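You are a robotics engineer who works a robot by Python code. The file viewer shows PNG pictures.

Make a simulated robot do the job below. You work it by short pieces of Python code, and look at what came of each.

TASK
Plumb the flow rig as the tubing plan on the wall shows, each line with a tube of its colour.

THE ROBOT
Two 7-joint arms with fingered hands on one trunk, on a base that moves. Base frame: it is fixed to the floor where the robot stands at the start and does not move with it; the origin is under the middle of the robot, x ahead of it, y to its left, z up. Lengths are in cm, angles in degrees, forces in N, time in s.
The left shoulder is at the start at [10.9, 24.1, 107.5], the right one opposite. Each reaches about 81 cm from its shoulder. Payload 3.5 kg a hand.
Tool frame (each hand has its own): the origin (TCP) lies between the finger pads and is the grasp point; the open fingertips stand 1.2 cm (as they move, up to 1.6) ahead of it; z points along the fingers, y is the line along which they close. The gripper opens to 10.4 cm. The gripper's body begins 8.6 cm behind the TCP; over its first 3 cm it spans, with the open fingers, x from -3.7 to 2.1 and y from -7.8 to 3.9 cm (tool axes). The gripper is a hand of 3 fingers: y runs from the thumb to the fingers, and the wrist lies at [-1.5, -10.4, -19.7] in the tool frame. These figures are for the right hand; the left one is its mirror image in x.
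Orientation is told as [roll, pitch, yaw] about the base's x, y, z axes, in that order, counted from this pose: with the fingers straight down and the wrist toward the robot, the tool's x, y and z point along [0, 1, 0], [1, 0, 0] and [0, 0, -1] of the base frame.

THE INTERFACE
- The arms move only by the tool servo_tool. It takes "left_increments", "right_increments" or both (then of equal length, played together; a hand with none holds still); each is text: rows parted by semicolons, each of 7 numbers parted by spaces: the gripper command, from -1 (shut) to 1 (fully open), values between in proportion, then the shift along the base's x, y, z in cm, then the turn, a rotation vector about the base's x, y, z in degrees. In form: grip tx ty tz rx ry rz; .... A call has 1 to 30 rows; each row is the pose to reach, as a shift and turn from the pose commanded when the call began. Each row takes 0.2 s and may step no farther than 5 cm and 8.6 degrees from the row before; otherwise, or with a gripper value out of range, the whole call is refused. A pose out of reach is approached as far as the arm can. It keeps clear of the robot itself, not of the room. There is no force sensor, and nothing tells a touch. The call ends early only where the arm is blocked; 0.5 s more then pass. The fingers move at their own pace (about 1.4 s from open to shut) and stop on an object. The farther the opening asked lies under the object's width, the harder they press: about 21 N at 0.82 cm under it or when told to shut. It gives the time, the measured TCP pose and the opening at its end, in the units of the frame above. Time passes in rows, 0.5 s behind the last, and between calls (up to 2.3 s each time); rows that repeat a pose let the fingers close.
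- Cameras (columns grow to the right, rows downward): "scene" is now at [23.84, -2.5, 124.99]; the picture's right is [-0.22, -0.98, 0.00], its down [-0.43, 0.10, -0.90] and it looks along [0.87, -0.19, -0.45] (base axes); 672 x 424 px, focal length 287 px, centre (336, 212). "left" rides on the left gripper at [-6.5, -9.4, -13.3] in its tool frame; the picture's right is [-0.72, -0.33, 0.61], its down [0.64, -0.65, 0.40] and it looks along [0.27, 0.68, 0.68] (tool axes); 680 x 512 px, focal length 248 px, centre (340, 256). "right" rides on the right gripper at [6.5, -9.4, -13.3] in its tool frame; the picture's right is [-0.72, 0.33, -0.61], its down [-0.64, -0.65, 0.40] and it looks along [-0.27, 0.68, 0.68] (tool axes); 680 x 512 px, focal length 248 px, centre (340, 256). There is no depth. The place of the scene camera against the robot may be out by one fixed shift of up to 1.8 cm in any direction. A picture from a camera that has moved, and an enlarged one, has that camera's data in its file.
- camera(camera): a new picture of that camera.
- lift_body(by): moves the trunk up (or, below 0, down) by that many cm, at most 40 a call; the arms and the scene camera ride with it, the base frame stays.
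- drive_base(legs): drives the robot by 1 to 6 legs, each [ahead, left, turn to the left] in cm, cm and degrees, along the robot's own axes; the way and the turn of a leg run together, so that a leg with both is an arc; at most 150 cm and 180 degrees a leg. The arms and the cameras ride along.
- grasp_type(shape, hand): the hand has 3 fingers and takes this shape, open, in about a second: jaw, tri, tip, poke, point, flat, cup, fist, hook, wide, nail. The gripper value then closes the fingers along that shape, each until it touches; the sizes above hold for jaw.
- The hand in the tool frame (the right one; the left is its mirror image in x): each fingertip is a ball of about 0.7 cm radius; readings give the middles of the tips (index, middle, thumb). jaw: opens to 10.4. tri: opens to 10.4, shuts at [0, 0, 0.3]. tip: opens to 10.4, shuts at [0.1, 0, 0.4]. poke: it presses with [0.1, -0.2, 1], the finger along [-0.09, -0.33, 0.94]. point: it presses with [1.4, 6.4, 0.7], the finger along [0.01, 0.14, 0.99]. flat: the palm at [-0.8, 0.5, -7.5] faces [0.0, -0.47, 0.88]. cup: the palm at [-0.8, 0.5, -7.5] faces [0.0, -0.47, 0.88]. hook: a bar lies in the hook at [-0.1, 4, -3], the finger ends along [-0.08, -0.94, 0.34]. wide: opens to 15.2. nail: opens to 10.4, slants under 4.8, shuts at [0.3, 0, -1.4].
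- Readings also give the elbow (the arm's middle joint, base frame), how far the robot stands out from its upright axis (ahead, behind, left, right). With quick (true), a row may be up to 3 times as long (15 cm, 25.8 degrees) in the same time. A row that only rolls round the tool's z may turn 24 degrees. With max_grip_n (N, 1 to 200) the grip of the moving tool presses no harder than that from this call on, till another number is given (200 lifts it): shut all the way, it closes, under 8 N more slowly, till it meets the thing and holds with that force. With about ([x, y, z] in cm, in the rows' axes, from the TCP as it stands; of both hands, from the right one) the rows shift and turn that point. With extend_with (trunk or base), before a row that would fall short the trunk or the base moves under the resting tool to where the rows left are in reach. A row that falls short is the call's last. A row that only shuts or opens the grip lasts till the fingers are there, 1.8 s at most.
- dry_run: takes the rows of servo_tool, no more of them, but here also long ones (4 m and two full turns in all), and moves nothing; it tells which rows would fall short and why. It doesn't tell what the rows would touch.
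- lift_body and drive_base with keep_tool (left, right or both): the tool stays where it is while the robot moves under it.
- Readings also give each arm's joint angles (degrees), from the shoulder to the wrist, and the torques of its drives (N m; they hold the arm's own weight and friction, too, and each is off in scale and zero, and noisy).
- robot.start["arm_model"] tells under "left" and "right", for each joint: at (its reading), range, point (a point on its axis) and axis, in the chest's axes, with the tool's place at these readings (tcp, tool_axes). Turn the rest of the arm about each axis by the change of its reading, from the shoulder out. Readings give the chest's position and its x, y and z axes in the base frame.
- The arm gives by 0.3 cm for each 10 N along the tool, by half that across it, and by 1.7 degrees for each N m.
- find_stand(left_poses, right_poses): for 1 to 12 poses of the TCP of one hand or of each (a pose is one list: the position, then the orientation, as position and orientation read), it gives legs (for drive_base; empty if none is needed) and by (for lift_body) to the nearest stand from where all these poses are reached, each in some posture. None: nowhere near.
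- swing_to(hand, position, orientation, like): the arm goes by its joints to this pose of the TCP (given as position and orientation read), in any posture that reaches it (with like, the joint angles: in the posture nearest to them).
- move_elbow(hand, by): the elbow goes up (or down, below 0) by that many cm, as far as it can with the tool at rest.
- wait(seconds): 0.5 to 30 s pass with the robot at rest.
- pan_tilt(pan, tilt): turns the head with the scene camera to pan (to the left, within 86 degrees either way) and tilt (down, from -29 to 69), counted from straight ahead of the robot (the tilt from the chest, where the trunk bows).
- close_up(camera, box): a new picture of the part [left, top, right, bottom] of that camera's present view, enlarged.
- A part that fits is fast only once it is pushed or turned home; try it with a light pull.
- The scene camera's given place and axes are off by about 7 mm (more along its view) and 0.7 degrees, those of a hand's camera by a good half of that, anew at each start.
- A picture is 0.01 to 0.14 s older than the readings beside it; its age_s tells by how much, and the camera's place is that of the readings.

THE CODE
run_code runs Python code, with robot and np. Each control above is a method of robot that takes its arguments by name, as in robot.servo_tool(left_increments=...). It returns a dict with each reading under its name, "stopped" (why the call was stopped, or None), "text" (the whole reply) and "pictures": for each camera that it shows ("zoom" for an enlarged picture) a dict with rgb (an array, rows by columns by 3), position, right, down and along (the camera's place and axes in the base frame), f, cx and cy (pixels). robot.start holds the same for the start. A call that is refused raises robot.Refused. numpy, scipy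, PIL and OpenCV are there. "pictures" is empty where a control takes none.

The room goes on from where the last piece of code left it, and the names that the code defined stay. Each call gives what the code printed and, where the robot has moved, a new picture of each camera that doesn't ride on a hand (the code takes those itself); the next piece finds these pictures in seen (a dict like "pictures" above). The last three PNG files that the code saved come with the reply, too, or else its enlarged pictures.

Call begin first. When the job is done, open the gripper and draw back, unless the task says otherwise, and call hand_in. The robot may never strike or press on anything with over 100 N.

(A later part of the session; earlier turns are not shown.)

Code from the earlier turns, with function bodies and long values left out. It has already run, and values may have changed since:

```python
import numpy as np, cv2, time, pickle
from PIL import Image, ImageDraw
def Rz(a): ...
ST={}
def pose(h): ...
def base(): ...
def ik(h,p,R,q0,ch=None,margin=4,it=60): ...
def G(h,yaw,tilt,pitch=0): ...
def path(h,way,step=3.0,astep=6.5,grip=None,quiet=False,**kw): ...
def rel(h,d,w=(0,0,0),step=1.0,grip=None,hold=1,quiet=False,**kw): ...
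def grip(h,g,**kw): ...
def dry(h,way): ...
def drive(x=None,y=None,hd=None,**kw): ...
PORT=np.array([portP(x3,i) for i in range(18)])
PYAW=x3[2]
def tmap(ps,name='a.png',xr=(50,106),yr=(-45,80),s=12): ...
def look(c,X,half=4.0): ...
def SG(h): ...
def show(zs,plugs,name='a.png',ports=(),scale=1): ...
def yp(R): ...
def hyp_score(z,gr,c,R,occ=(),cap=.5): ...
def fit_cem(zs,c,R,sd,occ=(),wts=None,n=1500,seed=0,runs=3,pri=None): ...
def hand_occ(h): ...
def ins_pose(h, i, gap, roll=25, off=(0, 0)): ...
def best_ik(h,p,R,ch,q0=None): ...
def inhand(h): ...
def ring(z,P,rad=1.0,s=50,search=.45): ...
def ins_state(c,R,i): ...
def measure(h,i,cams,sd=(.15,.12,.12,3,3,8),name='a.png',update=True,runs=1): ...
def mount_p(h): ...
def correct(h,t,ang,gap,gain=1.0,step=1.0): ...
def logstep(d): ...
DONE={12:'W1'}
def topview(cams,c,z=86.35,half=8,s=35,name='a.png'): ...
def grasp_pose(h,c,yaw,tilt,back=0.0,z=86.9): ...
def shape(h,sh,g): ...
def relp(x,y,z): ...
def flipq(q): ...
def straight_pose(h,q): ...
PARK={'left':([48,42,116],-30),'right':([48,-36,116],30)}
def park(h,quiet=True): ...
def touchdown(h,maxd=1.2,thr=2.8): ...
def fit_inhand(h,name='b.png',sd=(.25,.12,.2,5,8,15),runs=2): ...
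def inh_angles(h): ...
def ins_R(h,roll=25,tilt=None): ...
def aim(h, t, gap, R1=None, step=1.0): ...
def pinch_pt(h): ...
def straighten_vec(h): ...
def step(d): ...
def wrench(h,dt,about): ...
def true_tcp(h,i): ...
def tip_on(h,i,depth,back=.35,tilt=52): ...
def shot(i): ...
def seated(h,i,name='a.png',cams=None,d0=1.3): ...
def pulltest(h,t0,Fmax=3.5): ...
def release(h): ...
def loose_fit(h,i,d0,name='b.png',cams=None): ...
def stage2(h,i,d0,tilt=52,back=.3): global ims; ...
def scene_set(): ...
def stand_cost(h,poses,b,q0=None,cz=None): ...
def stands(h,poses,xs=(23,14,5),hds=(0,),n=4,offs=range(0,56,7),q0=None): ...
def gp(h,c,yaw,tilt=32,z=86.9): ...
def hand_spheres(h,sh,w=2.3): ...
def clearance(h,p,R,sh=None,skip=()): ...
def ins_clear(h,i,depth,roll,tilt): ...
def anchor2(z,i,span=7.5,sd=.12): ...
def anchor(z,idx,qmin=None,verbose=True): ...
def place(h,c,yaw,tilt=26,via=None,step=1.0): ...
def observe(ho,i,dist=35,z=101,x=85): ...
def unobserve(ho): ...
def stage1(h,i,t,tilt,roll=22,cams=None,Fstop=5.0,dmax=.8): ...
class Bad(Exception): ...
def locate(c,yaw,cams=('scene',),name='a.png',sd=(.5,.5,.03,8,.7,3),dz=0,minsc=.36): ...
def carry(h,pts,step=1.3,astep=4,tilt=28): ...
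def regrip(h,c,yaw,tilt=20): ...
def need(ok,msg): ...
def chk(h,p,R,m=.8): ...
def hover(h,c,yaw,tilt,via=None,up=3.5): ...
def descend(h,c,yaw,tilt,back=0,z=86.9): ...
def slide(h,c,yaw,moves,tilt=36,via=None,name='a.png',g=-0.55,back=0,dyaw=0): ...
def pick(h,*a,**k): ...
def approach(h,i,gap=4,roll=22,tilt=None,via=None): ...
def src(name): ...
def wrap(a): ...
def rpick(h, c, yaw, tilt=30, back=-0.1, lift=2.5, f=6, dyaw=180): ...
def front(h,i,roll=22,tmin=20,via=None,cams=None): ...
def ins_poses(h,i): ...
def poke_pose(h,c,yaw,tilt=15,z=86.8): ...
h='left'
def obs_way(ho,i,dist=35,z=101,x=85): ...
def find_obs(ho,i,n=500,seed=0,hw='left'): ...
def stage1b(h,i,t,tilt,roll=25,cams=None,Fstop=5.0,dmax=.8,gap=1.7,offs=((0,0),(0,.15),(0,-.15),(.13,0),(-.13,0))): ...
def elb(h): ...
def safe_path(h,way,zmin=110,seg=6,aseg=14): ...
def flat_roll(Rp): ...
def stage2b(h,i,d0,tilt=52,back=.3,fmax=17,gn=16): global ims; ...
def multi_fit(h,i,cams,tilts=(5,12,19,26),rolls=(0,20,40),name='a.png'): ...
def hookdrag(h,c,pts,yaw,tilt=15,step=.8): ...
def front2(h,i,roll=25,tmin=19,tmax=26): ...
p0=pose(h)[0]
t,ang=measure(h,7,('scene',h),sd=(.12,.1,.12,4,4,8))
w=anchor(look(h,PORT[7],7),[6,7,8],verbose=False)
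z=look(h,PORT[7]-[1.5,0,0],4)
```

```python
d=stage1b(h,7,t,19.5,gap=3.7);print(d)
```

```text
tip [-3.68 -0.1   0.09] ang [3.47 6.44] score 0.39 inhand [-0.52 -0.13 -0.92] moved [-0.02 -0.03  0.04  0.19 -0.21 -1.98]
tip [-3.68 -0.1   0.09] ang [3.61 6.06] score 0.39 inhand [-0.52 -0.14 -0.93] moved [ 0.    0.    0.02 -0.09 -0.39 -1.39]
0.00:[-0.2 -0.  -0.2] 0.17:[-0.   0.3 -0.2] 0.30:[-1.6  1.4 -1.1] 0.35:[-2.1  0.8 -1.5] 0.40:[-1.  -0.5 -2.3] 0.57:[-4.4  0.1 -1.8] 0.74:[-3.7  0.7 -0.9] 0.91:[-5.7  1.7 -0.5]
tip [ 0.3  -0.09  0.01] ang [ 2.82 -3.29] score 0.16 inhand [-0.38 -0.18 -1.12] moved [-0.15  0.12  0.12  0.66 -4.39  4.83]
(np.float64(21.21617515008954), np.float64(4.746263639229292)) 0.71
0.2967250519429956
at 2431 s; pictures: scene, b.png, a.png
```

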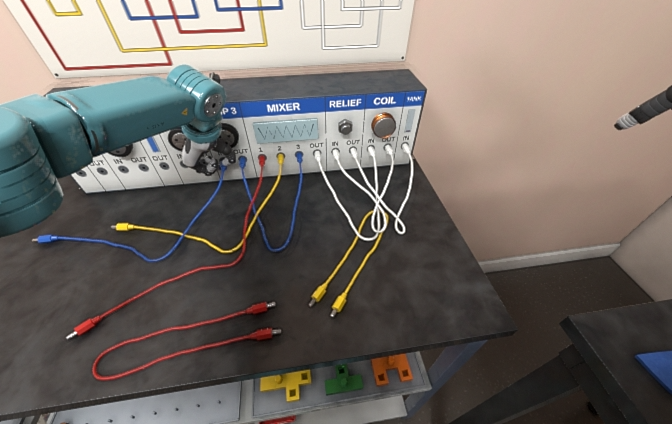

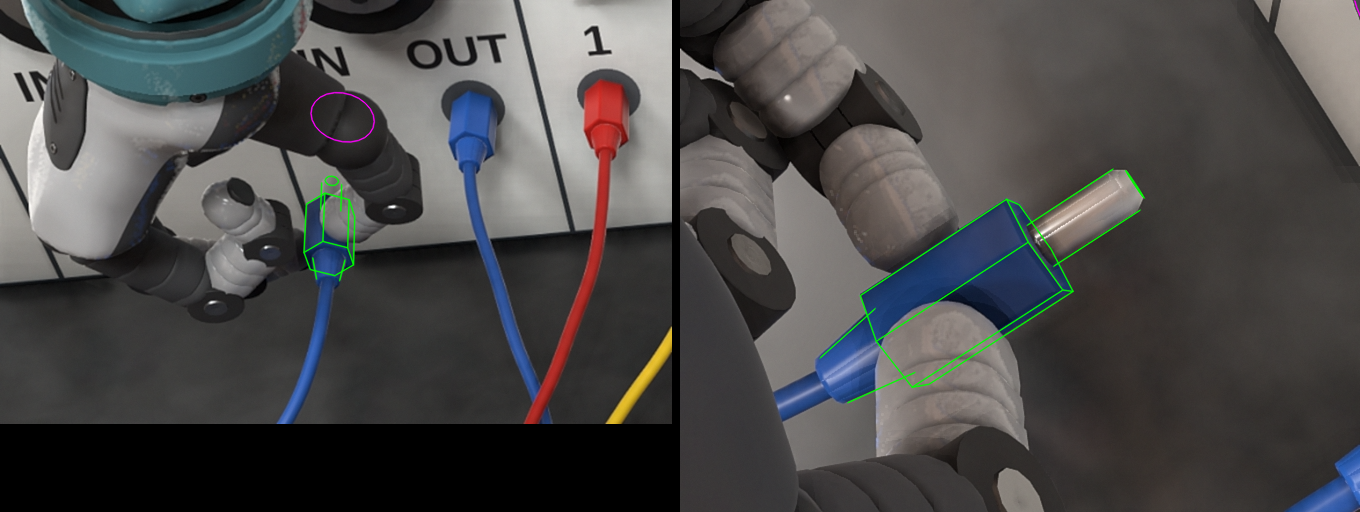

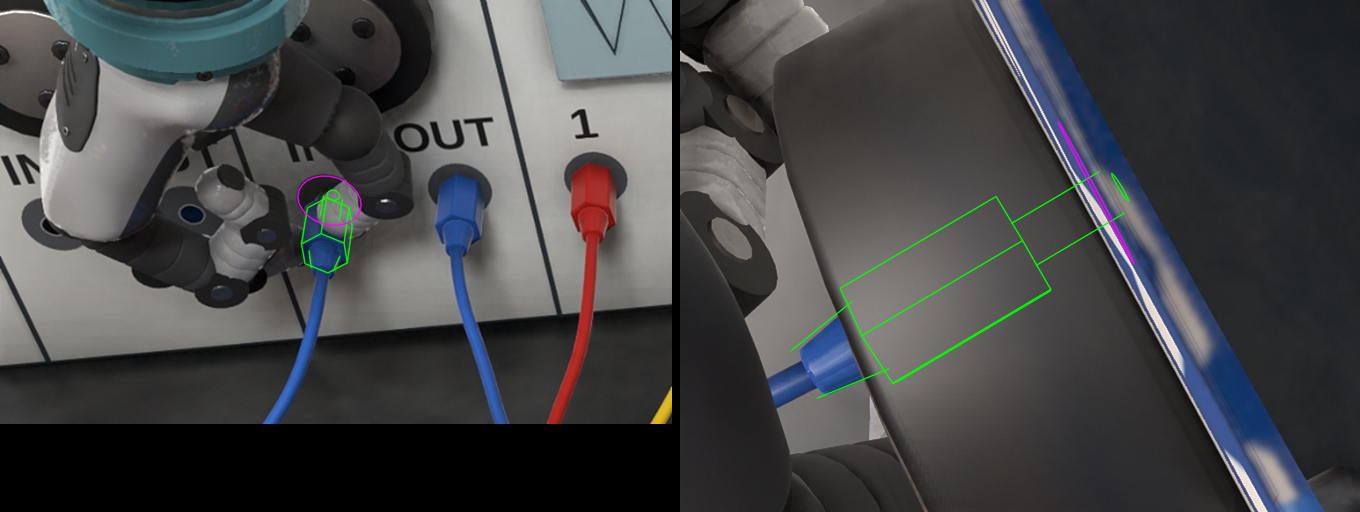

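```python
release(h); ok=stage2b(h,7,.65)
print(ok)
if ok:
    DONE[7]='B2'
    path(h,[(pose(h)[0]+[-4,5,7],G(h,-10,36))],quiet=True);park(h)
```

```text
loose: depth 0.59 [0.05 0.  ] [1.97 0.41] score 0.43
roll -4.138240303565823 2.0
(0.21, 'tdip-cone8')
off [-0.13 -0.01 -0.15] [1200, 0.256]
[-0.1  1.5 -0.6] w0.76 0.76:[-3.9  1.  -0.4] 0.93:[-5.6  0.5 -0.5] 1.10:[-6.5  1.4 -1.4] 1.27:[-9.4  1.3 -1.3] 1.44:[-11.1   1.9  -1.3] 1.61:[-14.    0.6  -0.9] 1.78:[-11.6   0.4   0.5] 1.95:[-14.8  -0.4   1.2] w 0.75
pull [np.float64(-4.0), np.float64(2.1), np.float64(3.9)] back 0.85
port 7 depth 1.28 [0.03 0.03] [0.11 0.51] score 0.34 [[1255, 0.284]]
held True
True
at 2476 s; pictures: scene, b.png, c.png, a.png
```

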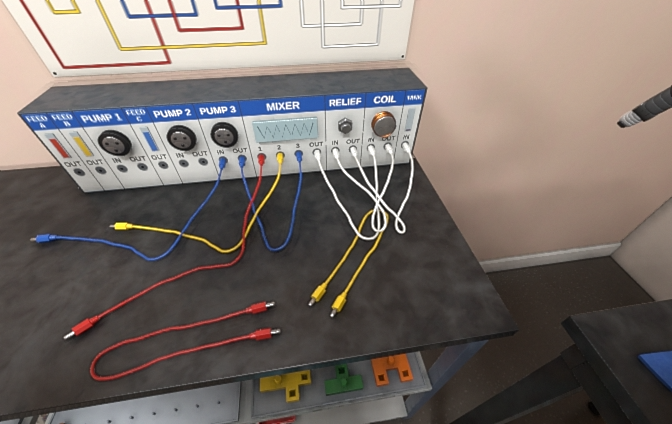

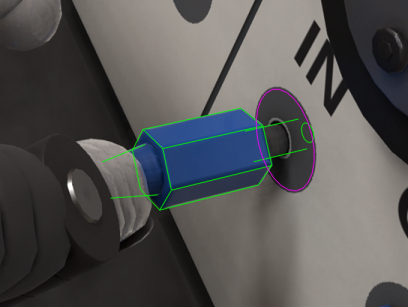

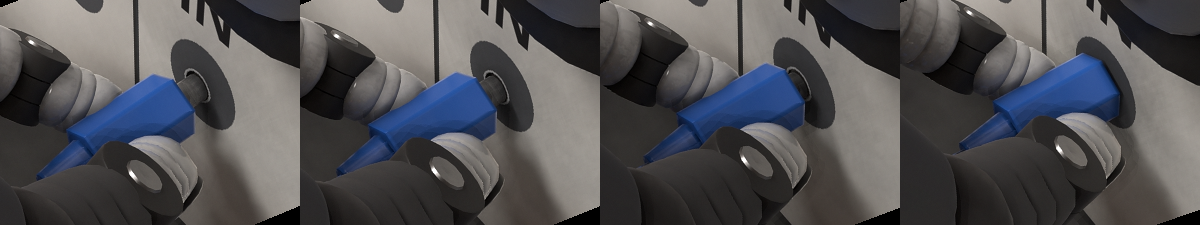

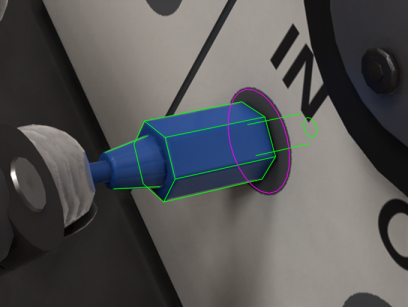

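```python
print(DONE)
h='right'
for yaw in(128,115):
    print(yaw);stands(h,[gp(h,(61.8,25.5),yaw,30),gp(h,(70,27),95,z=91),gp(h,(79,24),60,z=92)],xs=(4,12,20),hds=(0,15,30,45),offs=range(-28,29,7),n=3)
stands(h,[gp(h,(79,24),60,z=92),gp(h,(87,17),20)],xs=(12,20),hds=(0,15,30),offs=range(-28,29,7),n=3)
```

```text
{12: 'W1', 13: 'W2', 14: 'W3', 15: 'W1', 16: 'W2', 17: 'W3', 11: 'B1', 10: 'Y1', 9: 'R1', 8: 'B1', 7: 'B2'}
128
0.11 (12, -2, 30) [[101, 23, -123, 91, -140, 23, -69], [98, 20, -111, 85, -140, 50, -52], [96, 11, -107, 64, -135, 70, -39]]
0.13 (12, 12, 15) [[105, 23, -128, 96, -137, 13, -78], [98, 23, -110, 93, -141, 44, -60], [95, 14, -105, 76, -140, 66, -44]]
0.13 (20, 12, 0) [[104, 4, -125, 97, -143, 17, -70], [99, 3, -112, 93, -142, 46, -54], [96, -6, -107, 75, -138, 68, -40]]
115
0.06 (12, 18, 0) [[103, 15, -125, 94, -140, 17, -72], [104, 9, -120, 84, -132, 28, -65], [99, 0, -113, 65, -131, 53, -49]]
0.10 (12, 26, 0) [[105, 26, -128, 100, -140, 14, -78], [104, 22, -120, 92, -134, 27, -69], [99, 13, -110, 77, -136, 53, -50]]
0.11 (4, 12, 15) [[103, 21, -127, 83, -128, 15, -79], [103, 15, -122, 70, -121, 26, -72], [98, 3, -117, 45, -121, 47, -57]]
0.08 (12, 34, 0) [[102, 27, -116, 85, -137, 46, -51], [89, 5, -111, 40, -131, 61, -41]]
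0.09 (20, 14, 15) [[105, 17, -118, 99, -138, 73, -24], [94, 6, -115, 66, -128, 86, -13]]
0.09 (20, 28, 0) [[105, 21, -117, 102, -143, 62, -34], [93, 8, -114, 68, -134, 77, -22]]
at 2476 s; pictures: none, as the robot has not moved
```

```python
drive(12,12,15)
print(pose(h)[0],ST['right_joint angles'],elb(h))
shape(h,'tip',-.55)
safe_path(h,[(np.array([68,8,106.]),G(h,70,34)),(np.array([65,20,96.]),G(h,120,36))],zmin=104,seg=10,aseg=20)
slide(h,(61.8,25.5),128,[((67,28),100)],dyaw=-4)
rel(h,[0,-3,1],quiet=True)
c,yaw=locate((67,28),108,(h,),'b.png');topview([h],c,half=10,s=30,name='c.png');print(ST['right_joint angles'])
```

```text
base [12.3  12.62 14.8 ] None
[ 67.95 -10.14 115.91] [122.7, 76.6, -85.6, 127.9, -113.5, 96.6, -64.8] [ 41.21 -34.21 122.21]
right at [65.23 20.14 95.85] elbow [ 52.9  -21.16 117.82] [98.6, 45.0, -104.4, 105.2, -106.8, 27.4, -113.2]
plug [61.82 25.48 86.73] yaw,pitch [127.83  -0.03] score 0.56
touch cmd 86.83 z 87.24 [ 0.33 -0.89  3.65]
dz 0.18 widths [0.69, 0.78]
plug [67.12 27.51 86.72] yaw,pitch [109.3    0.26] score 0.47
[77.5, 34.8, -87.1, 103.4, -145.7, 48.0, -78.2]
at 2509 s; pictures: scene, a.png, b.png, c.png
```

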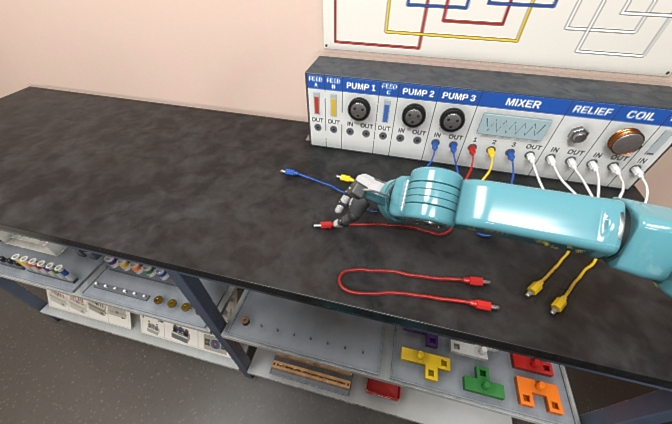

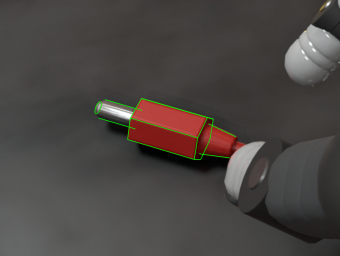

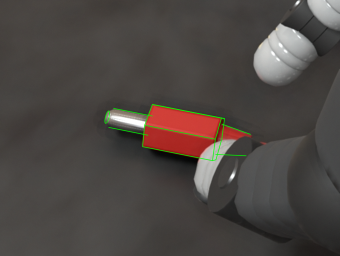

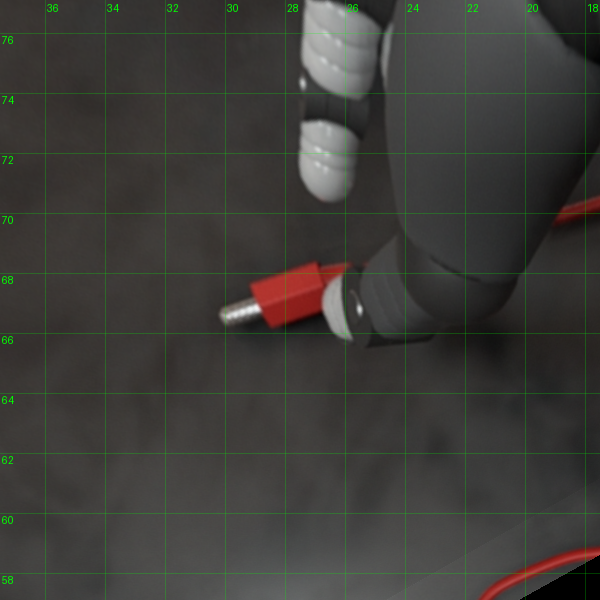

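```python
rel(h,[0,0,1],quiet=True)
pick(h,c,yaw,located=True)
grip(h,-1,max_grip_n=10,quiet=True)
carry(h,[((73,27,91.5),85),((79,24,92),60)])
drive(19,18,12,keep_tool='right')
carry(h,[((84,20,91.5),38),((86.8,16.5,90.5),22)])
place(h,(86.8,16.5),20,tilt=24)
path(h,[(pose(h)[0]+[-5,-3,9],G(h,25,32))],quiet=True);park(h)
SS=scene_set();tmap(SS,'a.png',(48,106),(-20,60),12)
```

```text
touch cmd 85.41 z 85.36 [-0.6  -1.18  4.97]
dz -0.05 widths [1.01, 1.1, 1.1]
inhand [ 0.69 -0.21 -1.16] tilt 27.9 side -2.5 scores [np.float64(0.5), np.float64(0.48)] w 1.1
carry True w 0.83
base [18.77 18.32 12.  ] None
carry True w 0.82
w 0.82
touch cmd 85.32 z 85.57 [0.64 0.26 2.07]
at 2553 s; pictures: scene, b.png, a.png
```

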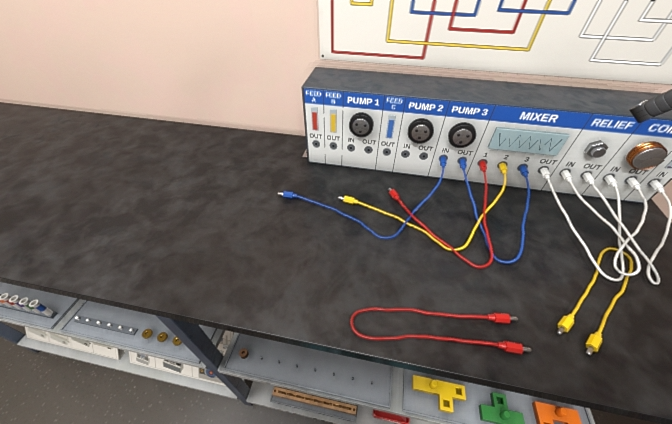

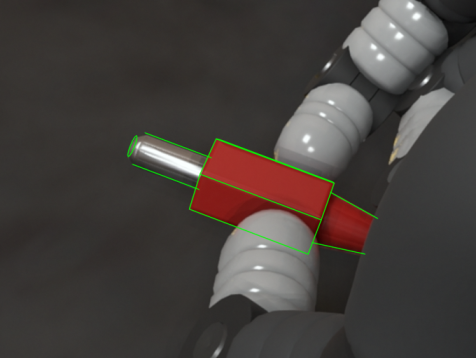

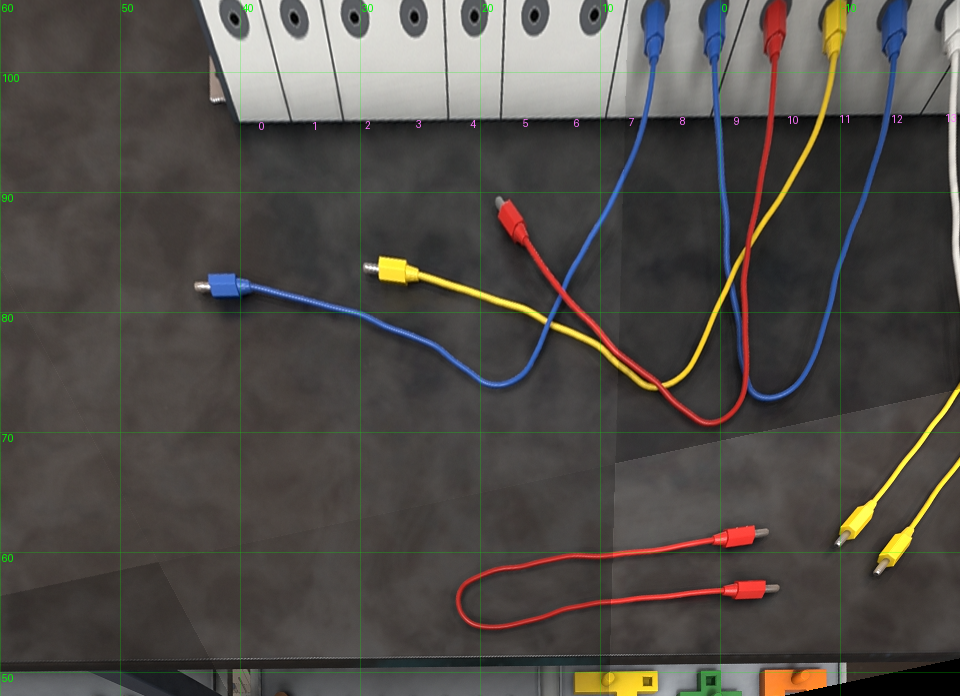

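```python
h='left'
drive(hd=0);drive(20,-7,-14)
shape(h,'nail',-.55)
for tl_ in(30,34,37): print(tl_,clearance(h,*grasp_pose(h,(87.7,17.3),33,tl_,.45)))
hover(h,(87.7,17.3),33,34,via=[(np.array([80,18,102.]),G(h,5,32))])
c,yaw=locate((87.7,17.3),33,(h,),'a.png',sd=(.5,.5,.1,8,4,10));topview([h],c,half=9,s=30,name='c.png');print(ST['left_joint angles'])
```

```text
base [18.91 18.23 -0.4 ] None
base [ 20.11  -7.18 -13.8 ] None
30 (0.67, 'cam-pump')
34 (1.35, 'cam-pump')
37 (1.93, 'cam-pump')
plug [87.14 17.38 86.74] yaw,pitch [29.68 -5.75] score 0.56
[99.8, 25.1, -121.7, 68.2, -105.7, 101.0, 12.4]
at 2564 s; pictures: scene, a.png, c.png
```

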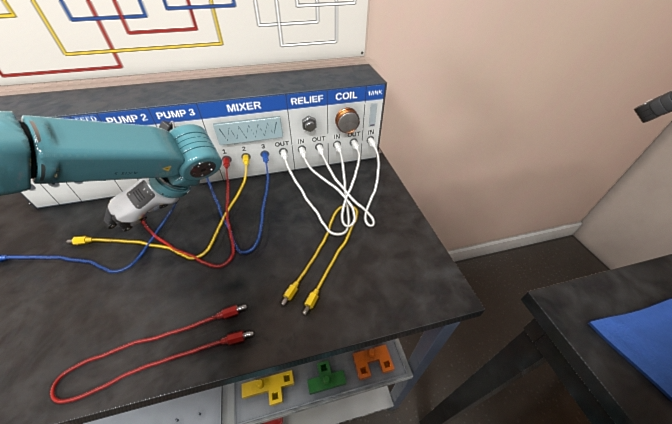

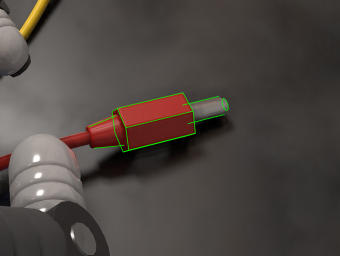

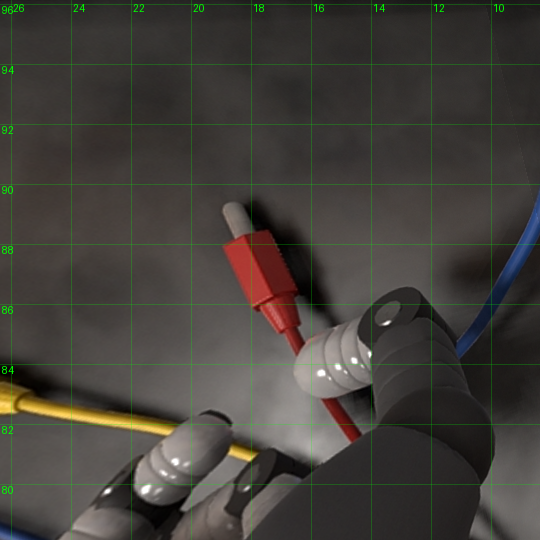

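```python
def front2(h,i,roll=25,tmin=19,tmax=26,gap=3.7):
    tl=float(np.clip(inh_angles(h)[0],tmin,tmax));approach(h,i,roll=roll,tilt=tl)
    t0=inh_angles(h)[0];t,ang=multi_fit(h,i,('scene',h),tilts=(t0-18,t0-12,t0-6,t0,t0+5),rolls=(0,30))
    tl=float(np.clip(inh_angles(h)[0],tmin,tmax));aim(h,t,gap,ins_R(h,roll,tl))
    t0=inh_angles(h)[0];t,ang=multi_fit(h,i,('scene',h),tilts=(t0-8,t0,t0+8),rolls=(0,30))
    tl=float(np.clip(inh_angles(h)[0],tmin,tmax));print('w',ST[h+'_width'],'tilt',tl,'clear',ins_clear(h,i,.7,roll,tl));return t,tl
pick(h,c,yaw,tilt=32,located=True,back=.45,lift=1.8)
grip(h,-1,max_grip_n=10,quiet=True)
carry(h,[((87,14.5,91),10)],tilt=30)
t,tl=front2(h,6,gap=2.4)
```

```text
touch cmd 85.27 z 85.35 [ 0.92 -0.37  4.82]
dz -0.08 widths [0.99, 1.02, 1.02]
inhand [-0.53 -0.11 -1.  ] tilt 31.3 side -1.2 scores [np.float64(0.56), np.float64(0.56)] w 1.02
carry True w 0.92
q [103.9, 43.7, -112.5, 80.9, -108.8, 71.9, -17.7] w 0.8
0.430 19.333096196509878 30 tilt 16.6 side 1.9 [-0.57 -0.11 -0.87] (array([-3.97,  0.41,  0.39]), array([6.77, 7.33]))
0.430 13.333096196509878 0 tilt 16.4 side 1.7 [-0.58 -0.11 -0.87] (array([-3.97,  0.41,  0.4 ]), array([6.67, 7.6 ]))
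0.428 19.333096196509878 0 tilt 18.2 side 2.7 [-0.56 -0.07 -0.84] (array([-3.96,  0.43,  0.27]), array([6.74, 5.52]))
0.427 13.333096196509878 30 tilt 16.5 side 1.8 [-0.58 -0.12 -0.88] (array([-3.97,  0.41,  0.41]), array([6.72, 7.42]))
0.414 25.333096196509878 0 tilt 18.5 side 3.2 [-0.58 -0.09 -0.85] (array([-3.95,  0.43,  0.26]), array([7.1 , 5.03]))
0.491 16.557815834913832 30 tilt 17.7 side 3.4 [-0.57 -0.12 -0.8 ] (array([-2.33, -0.03, -0.03]), array([1.97, 0.44]))
0.490 16.557815834913832 0 tilt 17.7 side 3.4 [-0.57 -0.12 -0.8 ] (array([-2.33, -0.03, -0.03]), array([1.96, 0.45]))
0.474 24.557815834913832 0 tilt 19.1 side 4.4 [-0.58 -0.11 -0.79] (array([-2.32, -0.01, -0.11]), array([ 2.3 , -1.24]))
0.474 24.557815834913832 30 tilt 19.0 side 4.4 [-0.58 -0.11 -0.79] (array([-2.32, -0.01, -0.11]), array([ 2.28, -1.21]))
0.472 8.557815834913832 30 tilt 15.0 side 1.7 [-0.58 -0.17 -0.86] (array([-2.35, -0.07,  0.18]), array([1.53, 3.59]))
w 0.8 tilt 19.0 clear (0.68, 'tdip-plug7')
at 2583 s; pictures: scene, b.png, a.png
```

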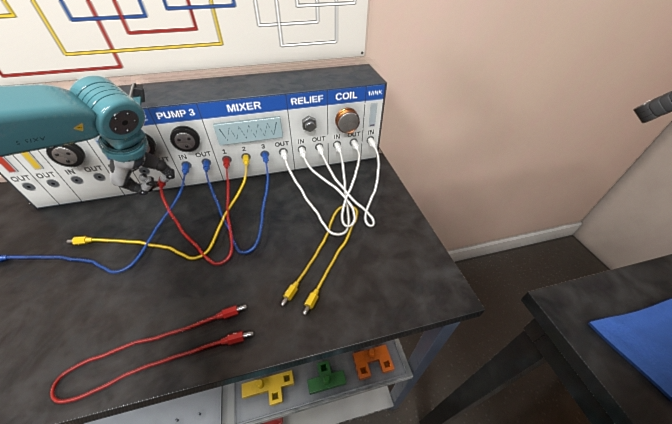

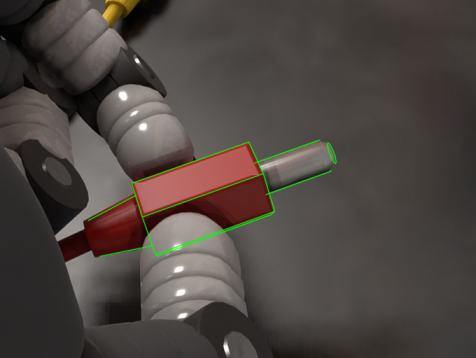

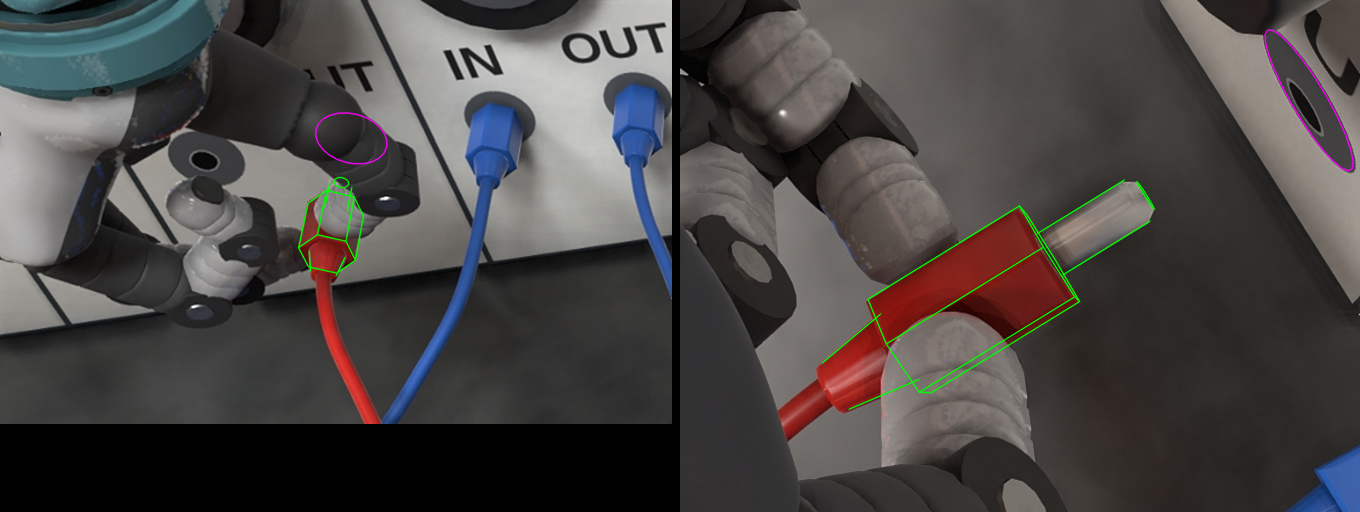

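```python
d=stage1b(h,6,t,19,gap=2.35);print(d)
```

```text
tip [-2.35  0.   -0.11] ang [ 0.56 -0.42] score 0.48 inhand [-0.59 -0.07 -0.8 ] moved [ 0.02  0.03 -0.05 -0.67 -1.49  0.39]
tip [-2.35  0.01 -0.11] ang [ 0.69 -0.43] score 0.48 inhand [-0.58 -0.07 -0.8 ] moved [-0.    0.    0.    0.11 -0.08  0.32]
rim 0 0 0.00:[-1.3 -0.2 -0.4] 0.17:[-3.9 -0.4 -0.3]
tip [-2.34  0.12 -0.11] ang [ 3.39 -1.47] score 0.45 inhand [-0.48 -0.02 -0.81] moved [-0.09  0.01 -0.06  1.66 -2.37 -3.62]
tip [-2.34  0.12 -0.1 ] ang [ 3.51 -1.32] score 0.44 inhand [-0.48 -0.03 -0.81] moved [0.   0.   0.01 0.17 0.08 0.07]
rim 0 0.15 0.00:[-0.1 -0.2 -0.4] 0.17:[-2.  -0.3 -0.4]
tip [-2.51 -0.17  0.1 ] ang [ 3.11 -1.27] score 0.44 inhand [-0.48 -0.05 -0.82] moved [-0.01 -0.01  0.02 -0.41  0.28  0.57]
tip [-2.51 -0.17  0.1 ] ang [ 3.09 -1.23] score 0.44 inhand [-0.48 -0.05 -0.81] moved [ 0.   -0.   -0.   -0.    0.05  0.07]
rim 0 -0.15 0.00:[-2.9 -0.2 -0.3] 0.17:[-4.3 -0.1 -0.7]
tip [-2.33  0.09 -0.1 ] ang [ 4.93 -0.59] score 0.40 inhand [-0.39 -0.04 -0.77] moved [-0.07 -0.04 -0.05  1.99 -0.29  6.58]
tip [-2.34  0.13 -0.15] ang [ 5.47 -0.32] score 0.41 inhand [-0.36 -0.01 -0.73] moved [-0.01 -0.03 -0.05  0.59 -0.09 -5.26]
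rim 0.13 0 0.00:[-2.8 -0.8 -0.2] 0.17:[-5.2 -0.7  0.4]
tip [-2.3   0.1   0.21] ang [5.84 4.  ] score 0.38 inhand [-0.2  -0.1  -0.72] moved [-0.16 -0.08  0.02  2.61  3.52  1.66]
tip [-2.3  0.1  0.2] ang [6.07 3.61] score 0.41 inhand [-0.2  -0.11 -0.73] moved [ 0.    0.    0.02 -0.01 -0.46 -0.79]
rim -0.13 0 0.00:[-1.9  0.  -0.3] 0.17:[-4.1 -0.7 -0.5]
tip [-2.27 -0.43  0.45] ang [ 5.99 12.15] score 0.38 inhand [-0.04 -0.15 -0.63] moved [-0.14 -0.12 -0.05  4.38  7.33 -7.99]
tip [-2.26 -0.44  0.46] ang [ 5.91 12.63] score 0.42 inhand [-0.06 -0.14 -0.62] moved [ 0.02 -0.01 -0.01  0.12  0.48  0.89]
None
at 2619 s; pictures: scene, b.png
```

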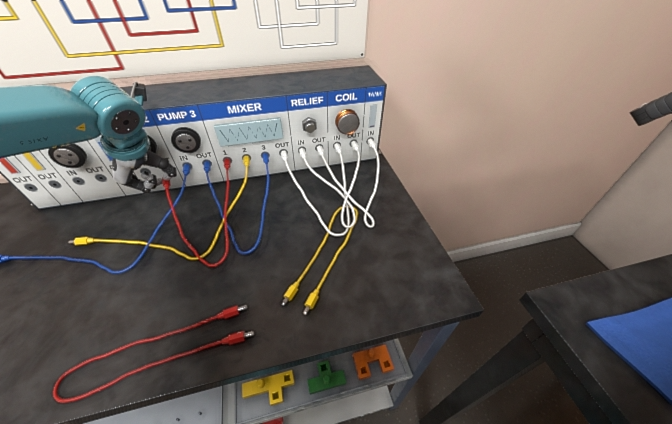

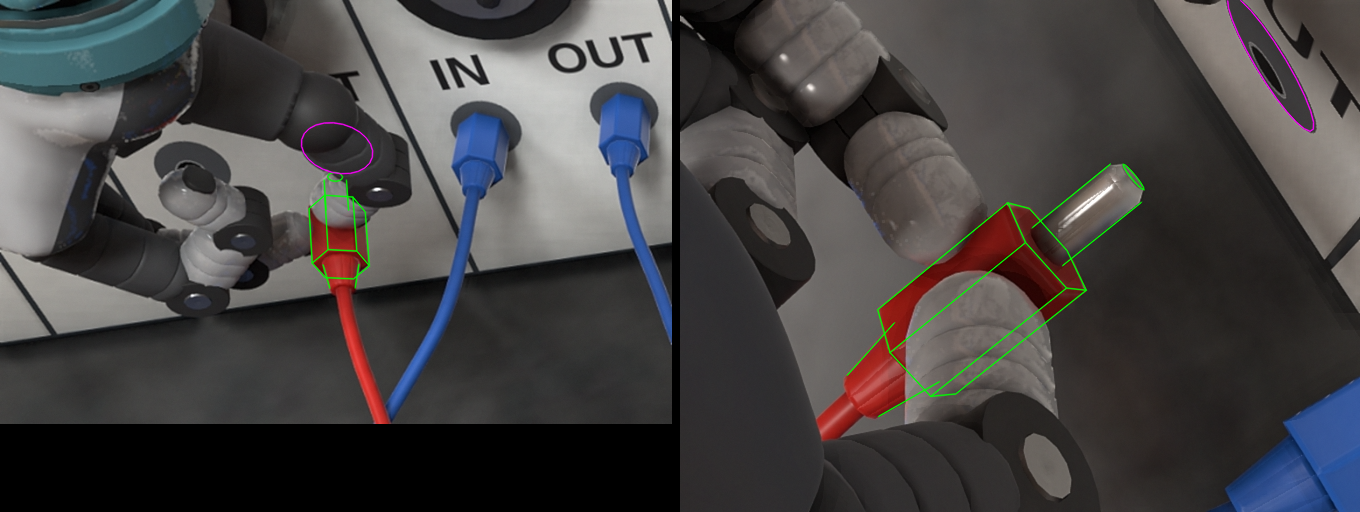

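```python
p,R=pose(h);P=pinch_pt(h);Pn=np.array([.32*SG(h),-.22,-1.43]);R1=G(h,12,20)
path(h,[(np.array([89.5,14,90.5])-R1@Pn,R1)],step=1.0,astep=4,quiet=True);print(ST['left_width'])
place(h,(87.3,16.8),20,tilt=18)
rel(h,[-3.5,-1,1],quiet=True)
topview([h],(86,16),half=9,s=30,name='c.png')
c,yaw=locate((87.2,16.8),27,(h,),'a.png',sd=(.5,.5,.1,8,4,10))
```

```text
0.44
w 0.27
touch cmd 86.47 z 86.57 [-0.56 -0.45  2.4 ]
plug [87.53 16.71 86.76] yaw,pitch [35.53 -7.12] score 0.53
at 2631 s; pictures: scene, c.png, a.png
```

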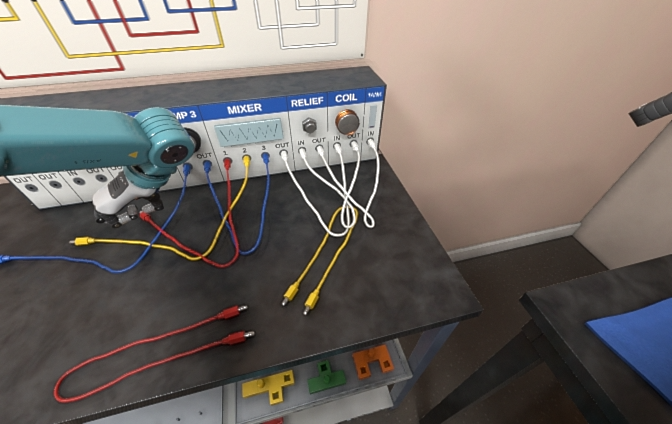

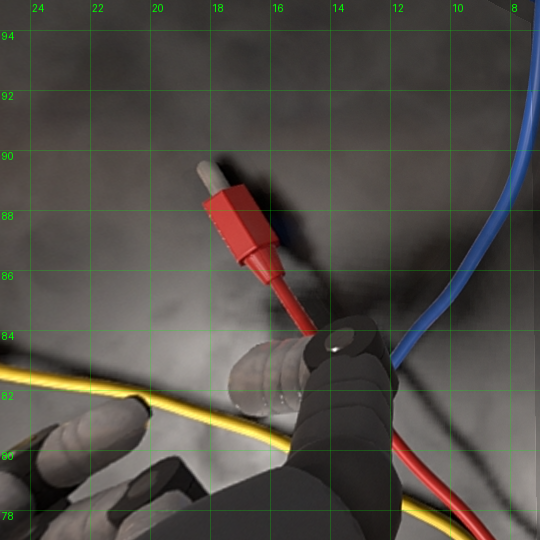

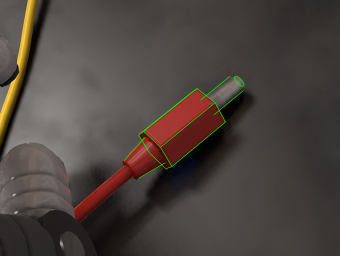

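```python
rel(h,[-2,0,5],quiet=True)
drive(23,-7,-4,keep_tool='left')
P,R=grasp_pose(h,c,33,32,.45);a=Rz(33)[:,0]
print(dry(h,[(P-4*a+[0,0,3.5],R),(P+[0,0,2.5],R),(P,R)])[:200],ST['left_joint angles'])
for dist in(33,37):
    w=obs_way('right',6,dist);print([x[0] for x in w],clearance('right',*w[-1]));print(dry('right',w)[:300])
    q=ST['right_joint angles']
    for p_,R_ in w:
        q,e,Pj=ik('right',p_,R_,q);print(q.round(),round(e,2),Pj[3].round())
```

```text
base [22.83 -6.89 -4.3 ] None
every row is in reach
left fingertips at the last pose, as now bent (base frame): [[87.7, -6.3, 86.7], [85.8, -9.3, 89.2], [88.7, -10.1, 86.9]] [107.8, 22.0, -116.0, 77.8, -99.8, 103.3, -7.9]
[array([ 70.  , -20.25, 114.  ]), array([ 77.05, -10.25, 111.45]), array([ 85.05,  -4.25, 105.45])] (7.44, 'cam-relief')
every row is in reach
right fingertips at the last pose, as now bent (base frame): [[78.5, -26.9, 104.6], [76.7, -30.3, 106.0], [80.4, -30.1, 105.8]]
[ 110.   63.  -87.  128. -104.   43.  -86.] 0.01 [ 42. -58. 122.]
[ 89.  42. -84.  97. -19.  35.  -9.] 0.0 [ 51. -51. 114.]
[ 83.  21. -83.  65. -18.  44. -18.] 0.0 [ 56. -41. 111.]
[array([ 70.  , -24.33, 114.  ]), array([ 76.46, -14.33, 111.71]), array([ 84.46,  -8.33, 105.71])] (7.52, 'cam-coil')
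every row is in reach
right fingertips at the last pose, as now bent (base frame): [[76.8, -30.7, 104.8], [75.0, -34.2, 106.2], [78.8, -33.9, 106.0]]
[111.  70. -88. 126. -95.  41. -98.] 0.01 [ 39. -60. 121.]
[ 92.  48. -89.  96. -10.  42. -17.] 0.01 [ 49. -53. 116.]
[ 86.  26. -88.  66. -10.  49. -24.] 0.02 [ 55. -44. 112.]
at 2635 s; pictures: scene
```

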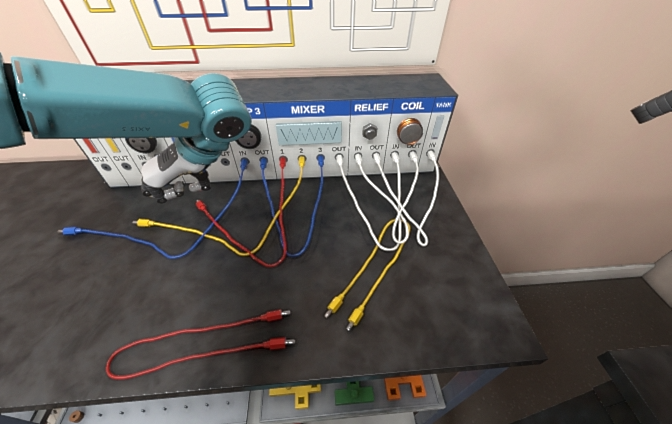

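```python
OBW=obs_way('right',6,37)
safe_path('right',[OBW[0]],zmin=110,seg=8,aseg=18)
pick(h,c,yaw-2,tilt=32,back=.45,lift=1.8)
grip(h,-1,max_grip_n=10,quiet=True)
carry(h,[((87,14.5,91),10)],tilt=30)
approach(h,6,roll=25,tilt=22)
safe_path('right',OBW[1:],zmin=106,seg=8,aseg=25)
t0=inh_angles(h)[0];t,ang=multi_fit(h,6,('right',h),tilts=(t0-18,t0-12,t0-6,t0),rolls=(0,30));print(ST['left_width'])
```

```text
right at [ 69.96 -24.24 114.05] elbow [ 39.53 -59.74 120.43] [105.6, 69.7, -82.7, 125.7, -95.4, 42.5, -98.2]
plug [87.57 16.75 86.74] yaw,pitch [31.69 -0.55] score 0.49
touch cmd 85.29 z 85.41 [-0.46  1.73  3.75]
dz -0.02 widths [1.01, 1.07, 1.07]
inhand [-0.5  -0.05 -1.14] tilt 31.4 side 2.3 scores [np.float64(0.56), np.float64(0.56)] w 1.07
carry True w 0.89
q [103.6, 29.4, -112.4, 74.6, -104.4, 70.3, -25.2] w 0.84
right at [ 84.25  -8.41 106.  ] elbow [ 55.52 -44.17 112.16] [85.7, 26.6, -87.1, 67.0, -10.7, 49.3, -23.4]
0.401 13.44115430368581 30 tilt 13.0 side 2.6 [-0.47 -0.16 -0.97] (array([-4.05,  0.11,  0.8 ]), array([3.9 , 8.28]))
0.400 13.44115430368581 0 tilt 13.1 side 2.8 [-0.47 -0.16 -0.96] (array([-4.05,  0.11,  0.79]), array([4.04, 8.14]))
0.386 19.44115430368581 30 tilt 13.3 side 2.8 [-0.47 -0.16 -0.97] (array([-4.05,  0.11,  0.79]), array([4.  , 7.96]))
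0.386 19.44115430368581 0 tilt 13.2 side 2.8 [-0.47 -0.16 -0.97] (array([-4.05,  0.11,  0.79]), array([4.  , 8.05]))
0.342 25.44115430368581 0 tilt 13.6 side 2.9 [-0.47 -0.16 -0.97] (array([-4.04,  0.11,  0.78]), array([3.88, 7.62]))
0.77
at 2674 s; pictures: scene, b.png, a.png
```

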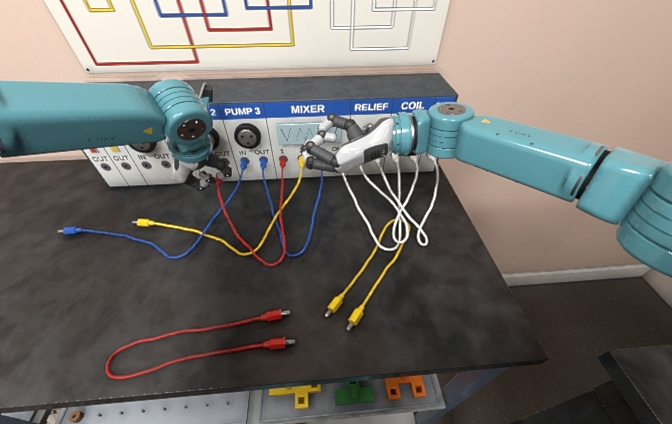

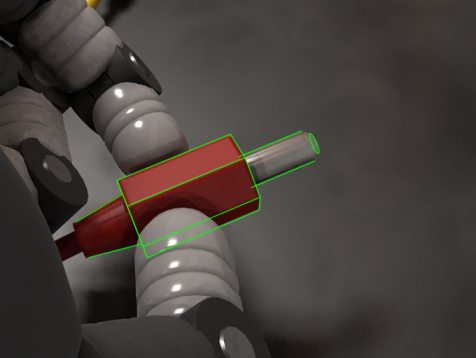

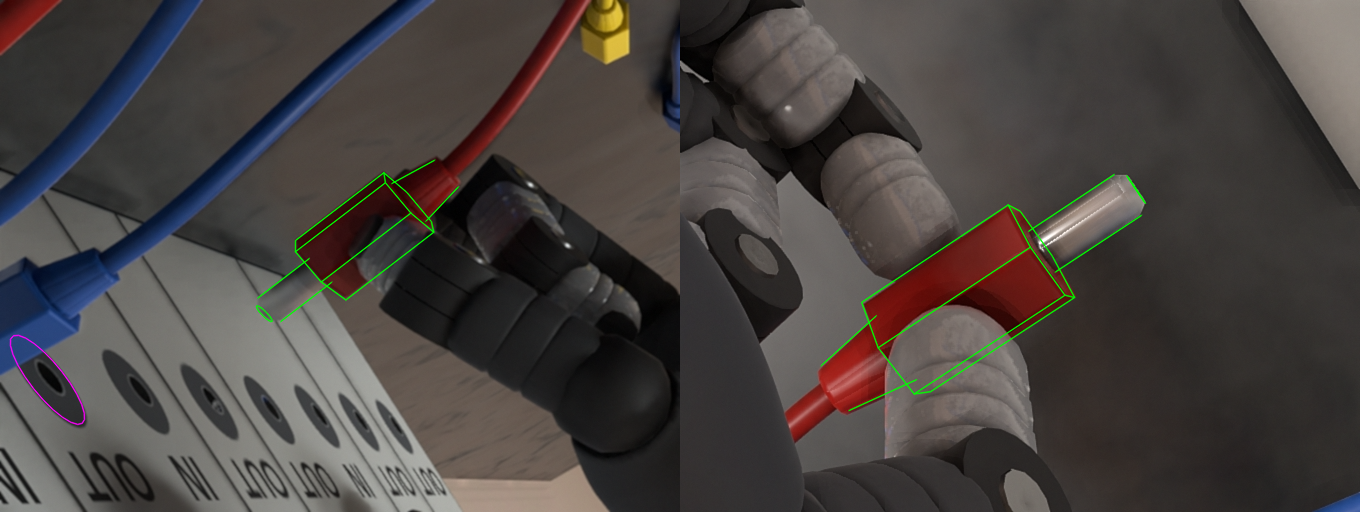

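```python
d=stage1b(h,6,t,19,gap=1.9,cams=('right',h),offs=((0,0),(0,.12),(0,-.12)));print(d)
```

```text
tip [-1.92  0.08 -0.1 ] ang [3.04 5.32] score 0.46 inhand [-0.48 -0.15 -0.97] moved [ 0.01  0.01 -0.    0.16 -0.18 -0.98]
tip [-1.92  0.08 -0.1 ] ang [3.05 5.3 ] score 0.46 inhand [-0.48 -0.15 -0.97] moved [-0.    0.    0.   -0.01 -0.02  0.16]
0.00:[0.  0.1 0.4] 0.17:[-1.8 -0.6  0.1] 0.30:[-0.6 -0.5 -0.1] 0.35:[-2.1 -1.3 -0.9] 0.40:[-0.9 -1.1 -1. ] 0.57:[-2.8 -1.6  0. ] 0.74:[-3.4 -1.5  0.4] 0.91:[-3.1 -0.8 -1.7]
tip [ 0.68 -0.01 -0.01] ang [-0.85  0.13] score 0.31 inhand [-0.32 -0.11 -0.83] moved [-0.06 -0.1  -0.12 -0.58  0.38  2.2 ]
(np.float64(19.472403993337743), np.float64(1.697233890639145)) 0.72
0.6793335868608701
at 2689 s; pictures: scene, b.png, a.png
```

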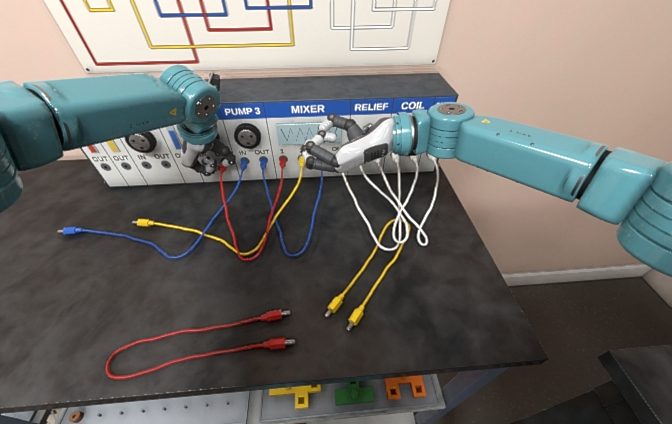

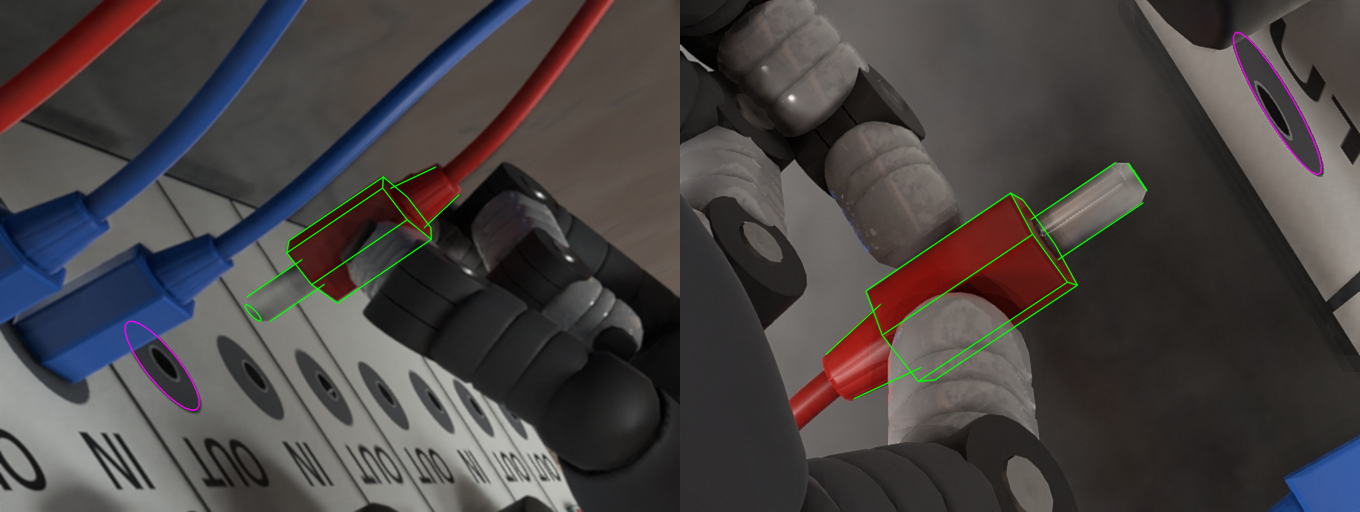

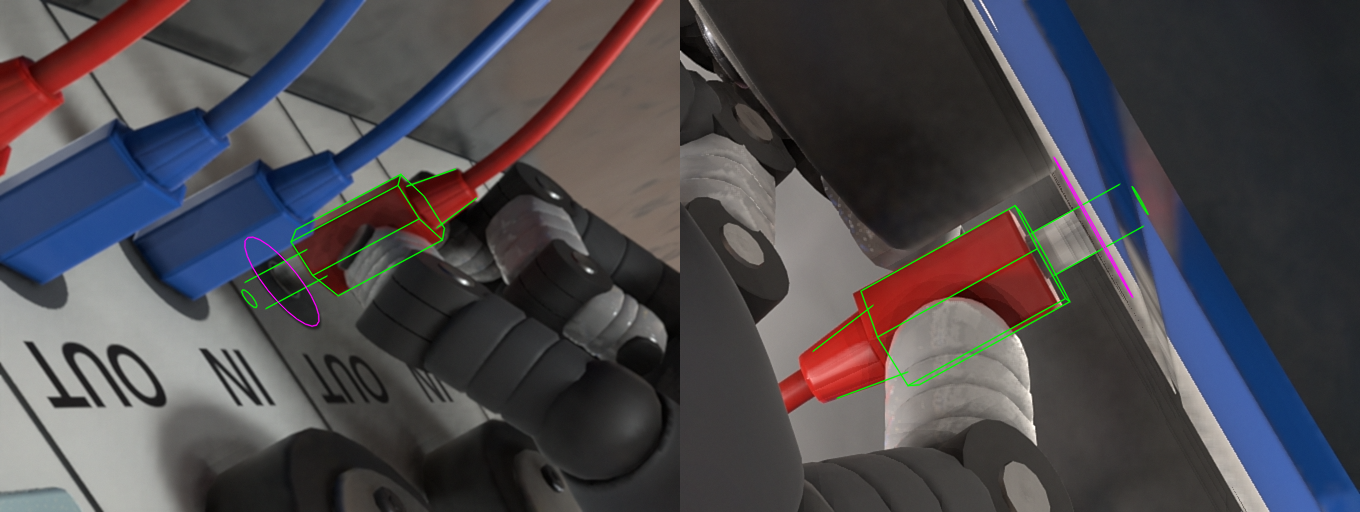

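```python
release(h); safe_path('right',[OBW[1],OBW[0]],zmin=110,seg=8,aseg=20); ok=stage2b(h,6,.6)
print(ok)
if ok:
    DONE[6]='R1'
    path(h,[(pose(h)[0]+[-4,5,7],G(h,-10,36))],quiet=True);park(h)
    p,y=PARK['right'];safe_path('right',[(relp(*p),G('right',y+base()[2],30))],zmin=112,seg=8,aseg=20)
```

```text
right at [ 69.79 -24.17 113.94] elbow [ 39.35 -59.73 120.8 ] [104.1, 69.9, -83.0, 126.0, -96.9, 41.6, -98.1]
loose: depth 0.65 [-0.01 -0.03] [ 0.11 -0.51] score 0.44
roll -7.85389630692805 2.0
(0.39, 'tdip-cone7')
off [ 0.15 -0.06  0.12] [1175, 0.243]
[-3.   3.6 -3.5] w0.90 r[-2.3 -2.2 -0.4] 0.82:[-3.1 -0.7 -0.2] 0.99:[-5.4 -0.4 -0.2] 1.16:[-7.5 -0.  -0.2] 1.33:[-9.7  0.5 -0.8] 1.50:[-13.2   0.2   0.3] 1.67:[-11.1  -0.4  -0.1] 1.84:[-11.3  -0.2   0. ] 2.01:[-14.3  -0.4   0. ] w 0.87
pull [np.float64(-4.1), np.float64(2.1), np.float64(5.3)] back 0.85
port 6 depth 1.33 [-0.06 -0.01] [0.47 0.94] score 0.37 [[1200, 0.294]]
held True
True
right at [ 68.18 -46.52 115.97] elbow [ 35.09 -60.81 122.06] [117.2, 76.9, -80.0, 128.2, -114.0, 97.7, -65.6]
at 2752 s; pictures: scene, b.png, c.png, a.png
```

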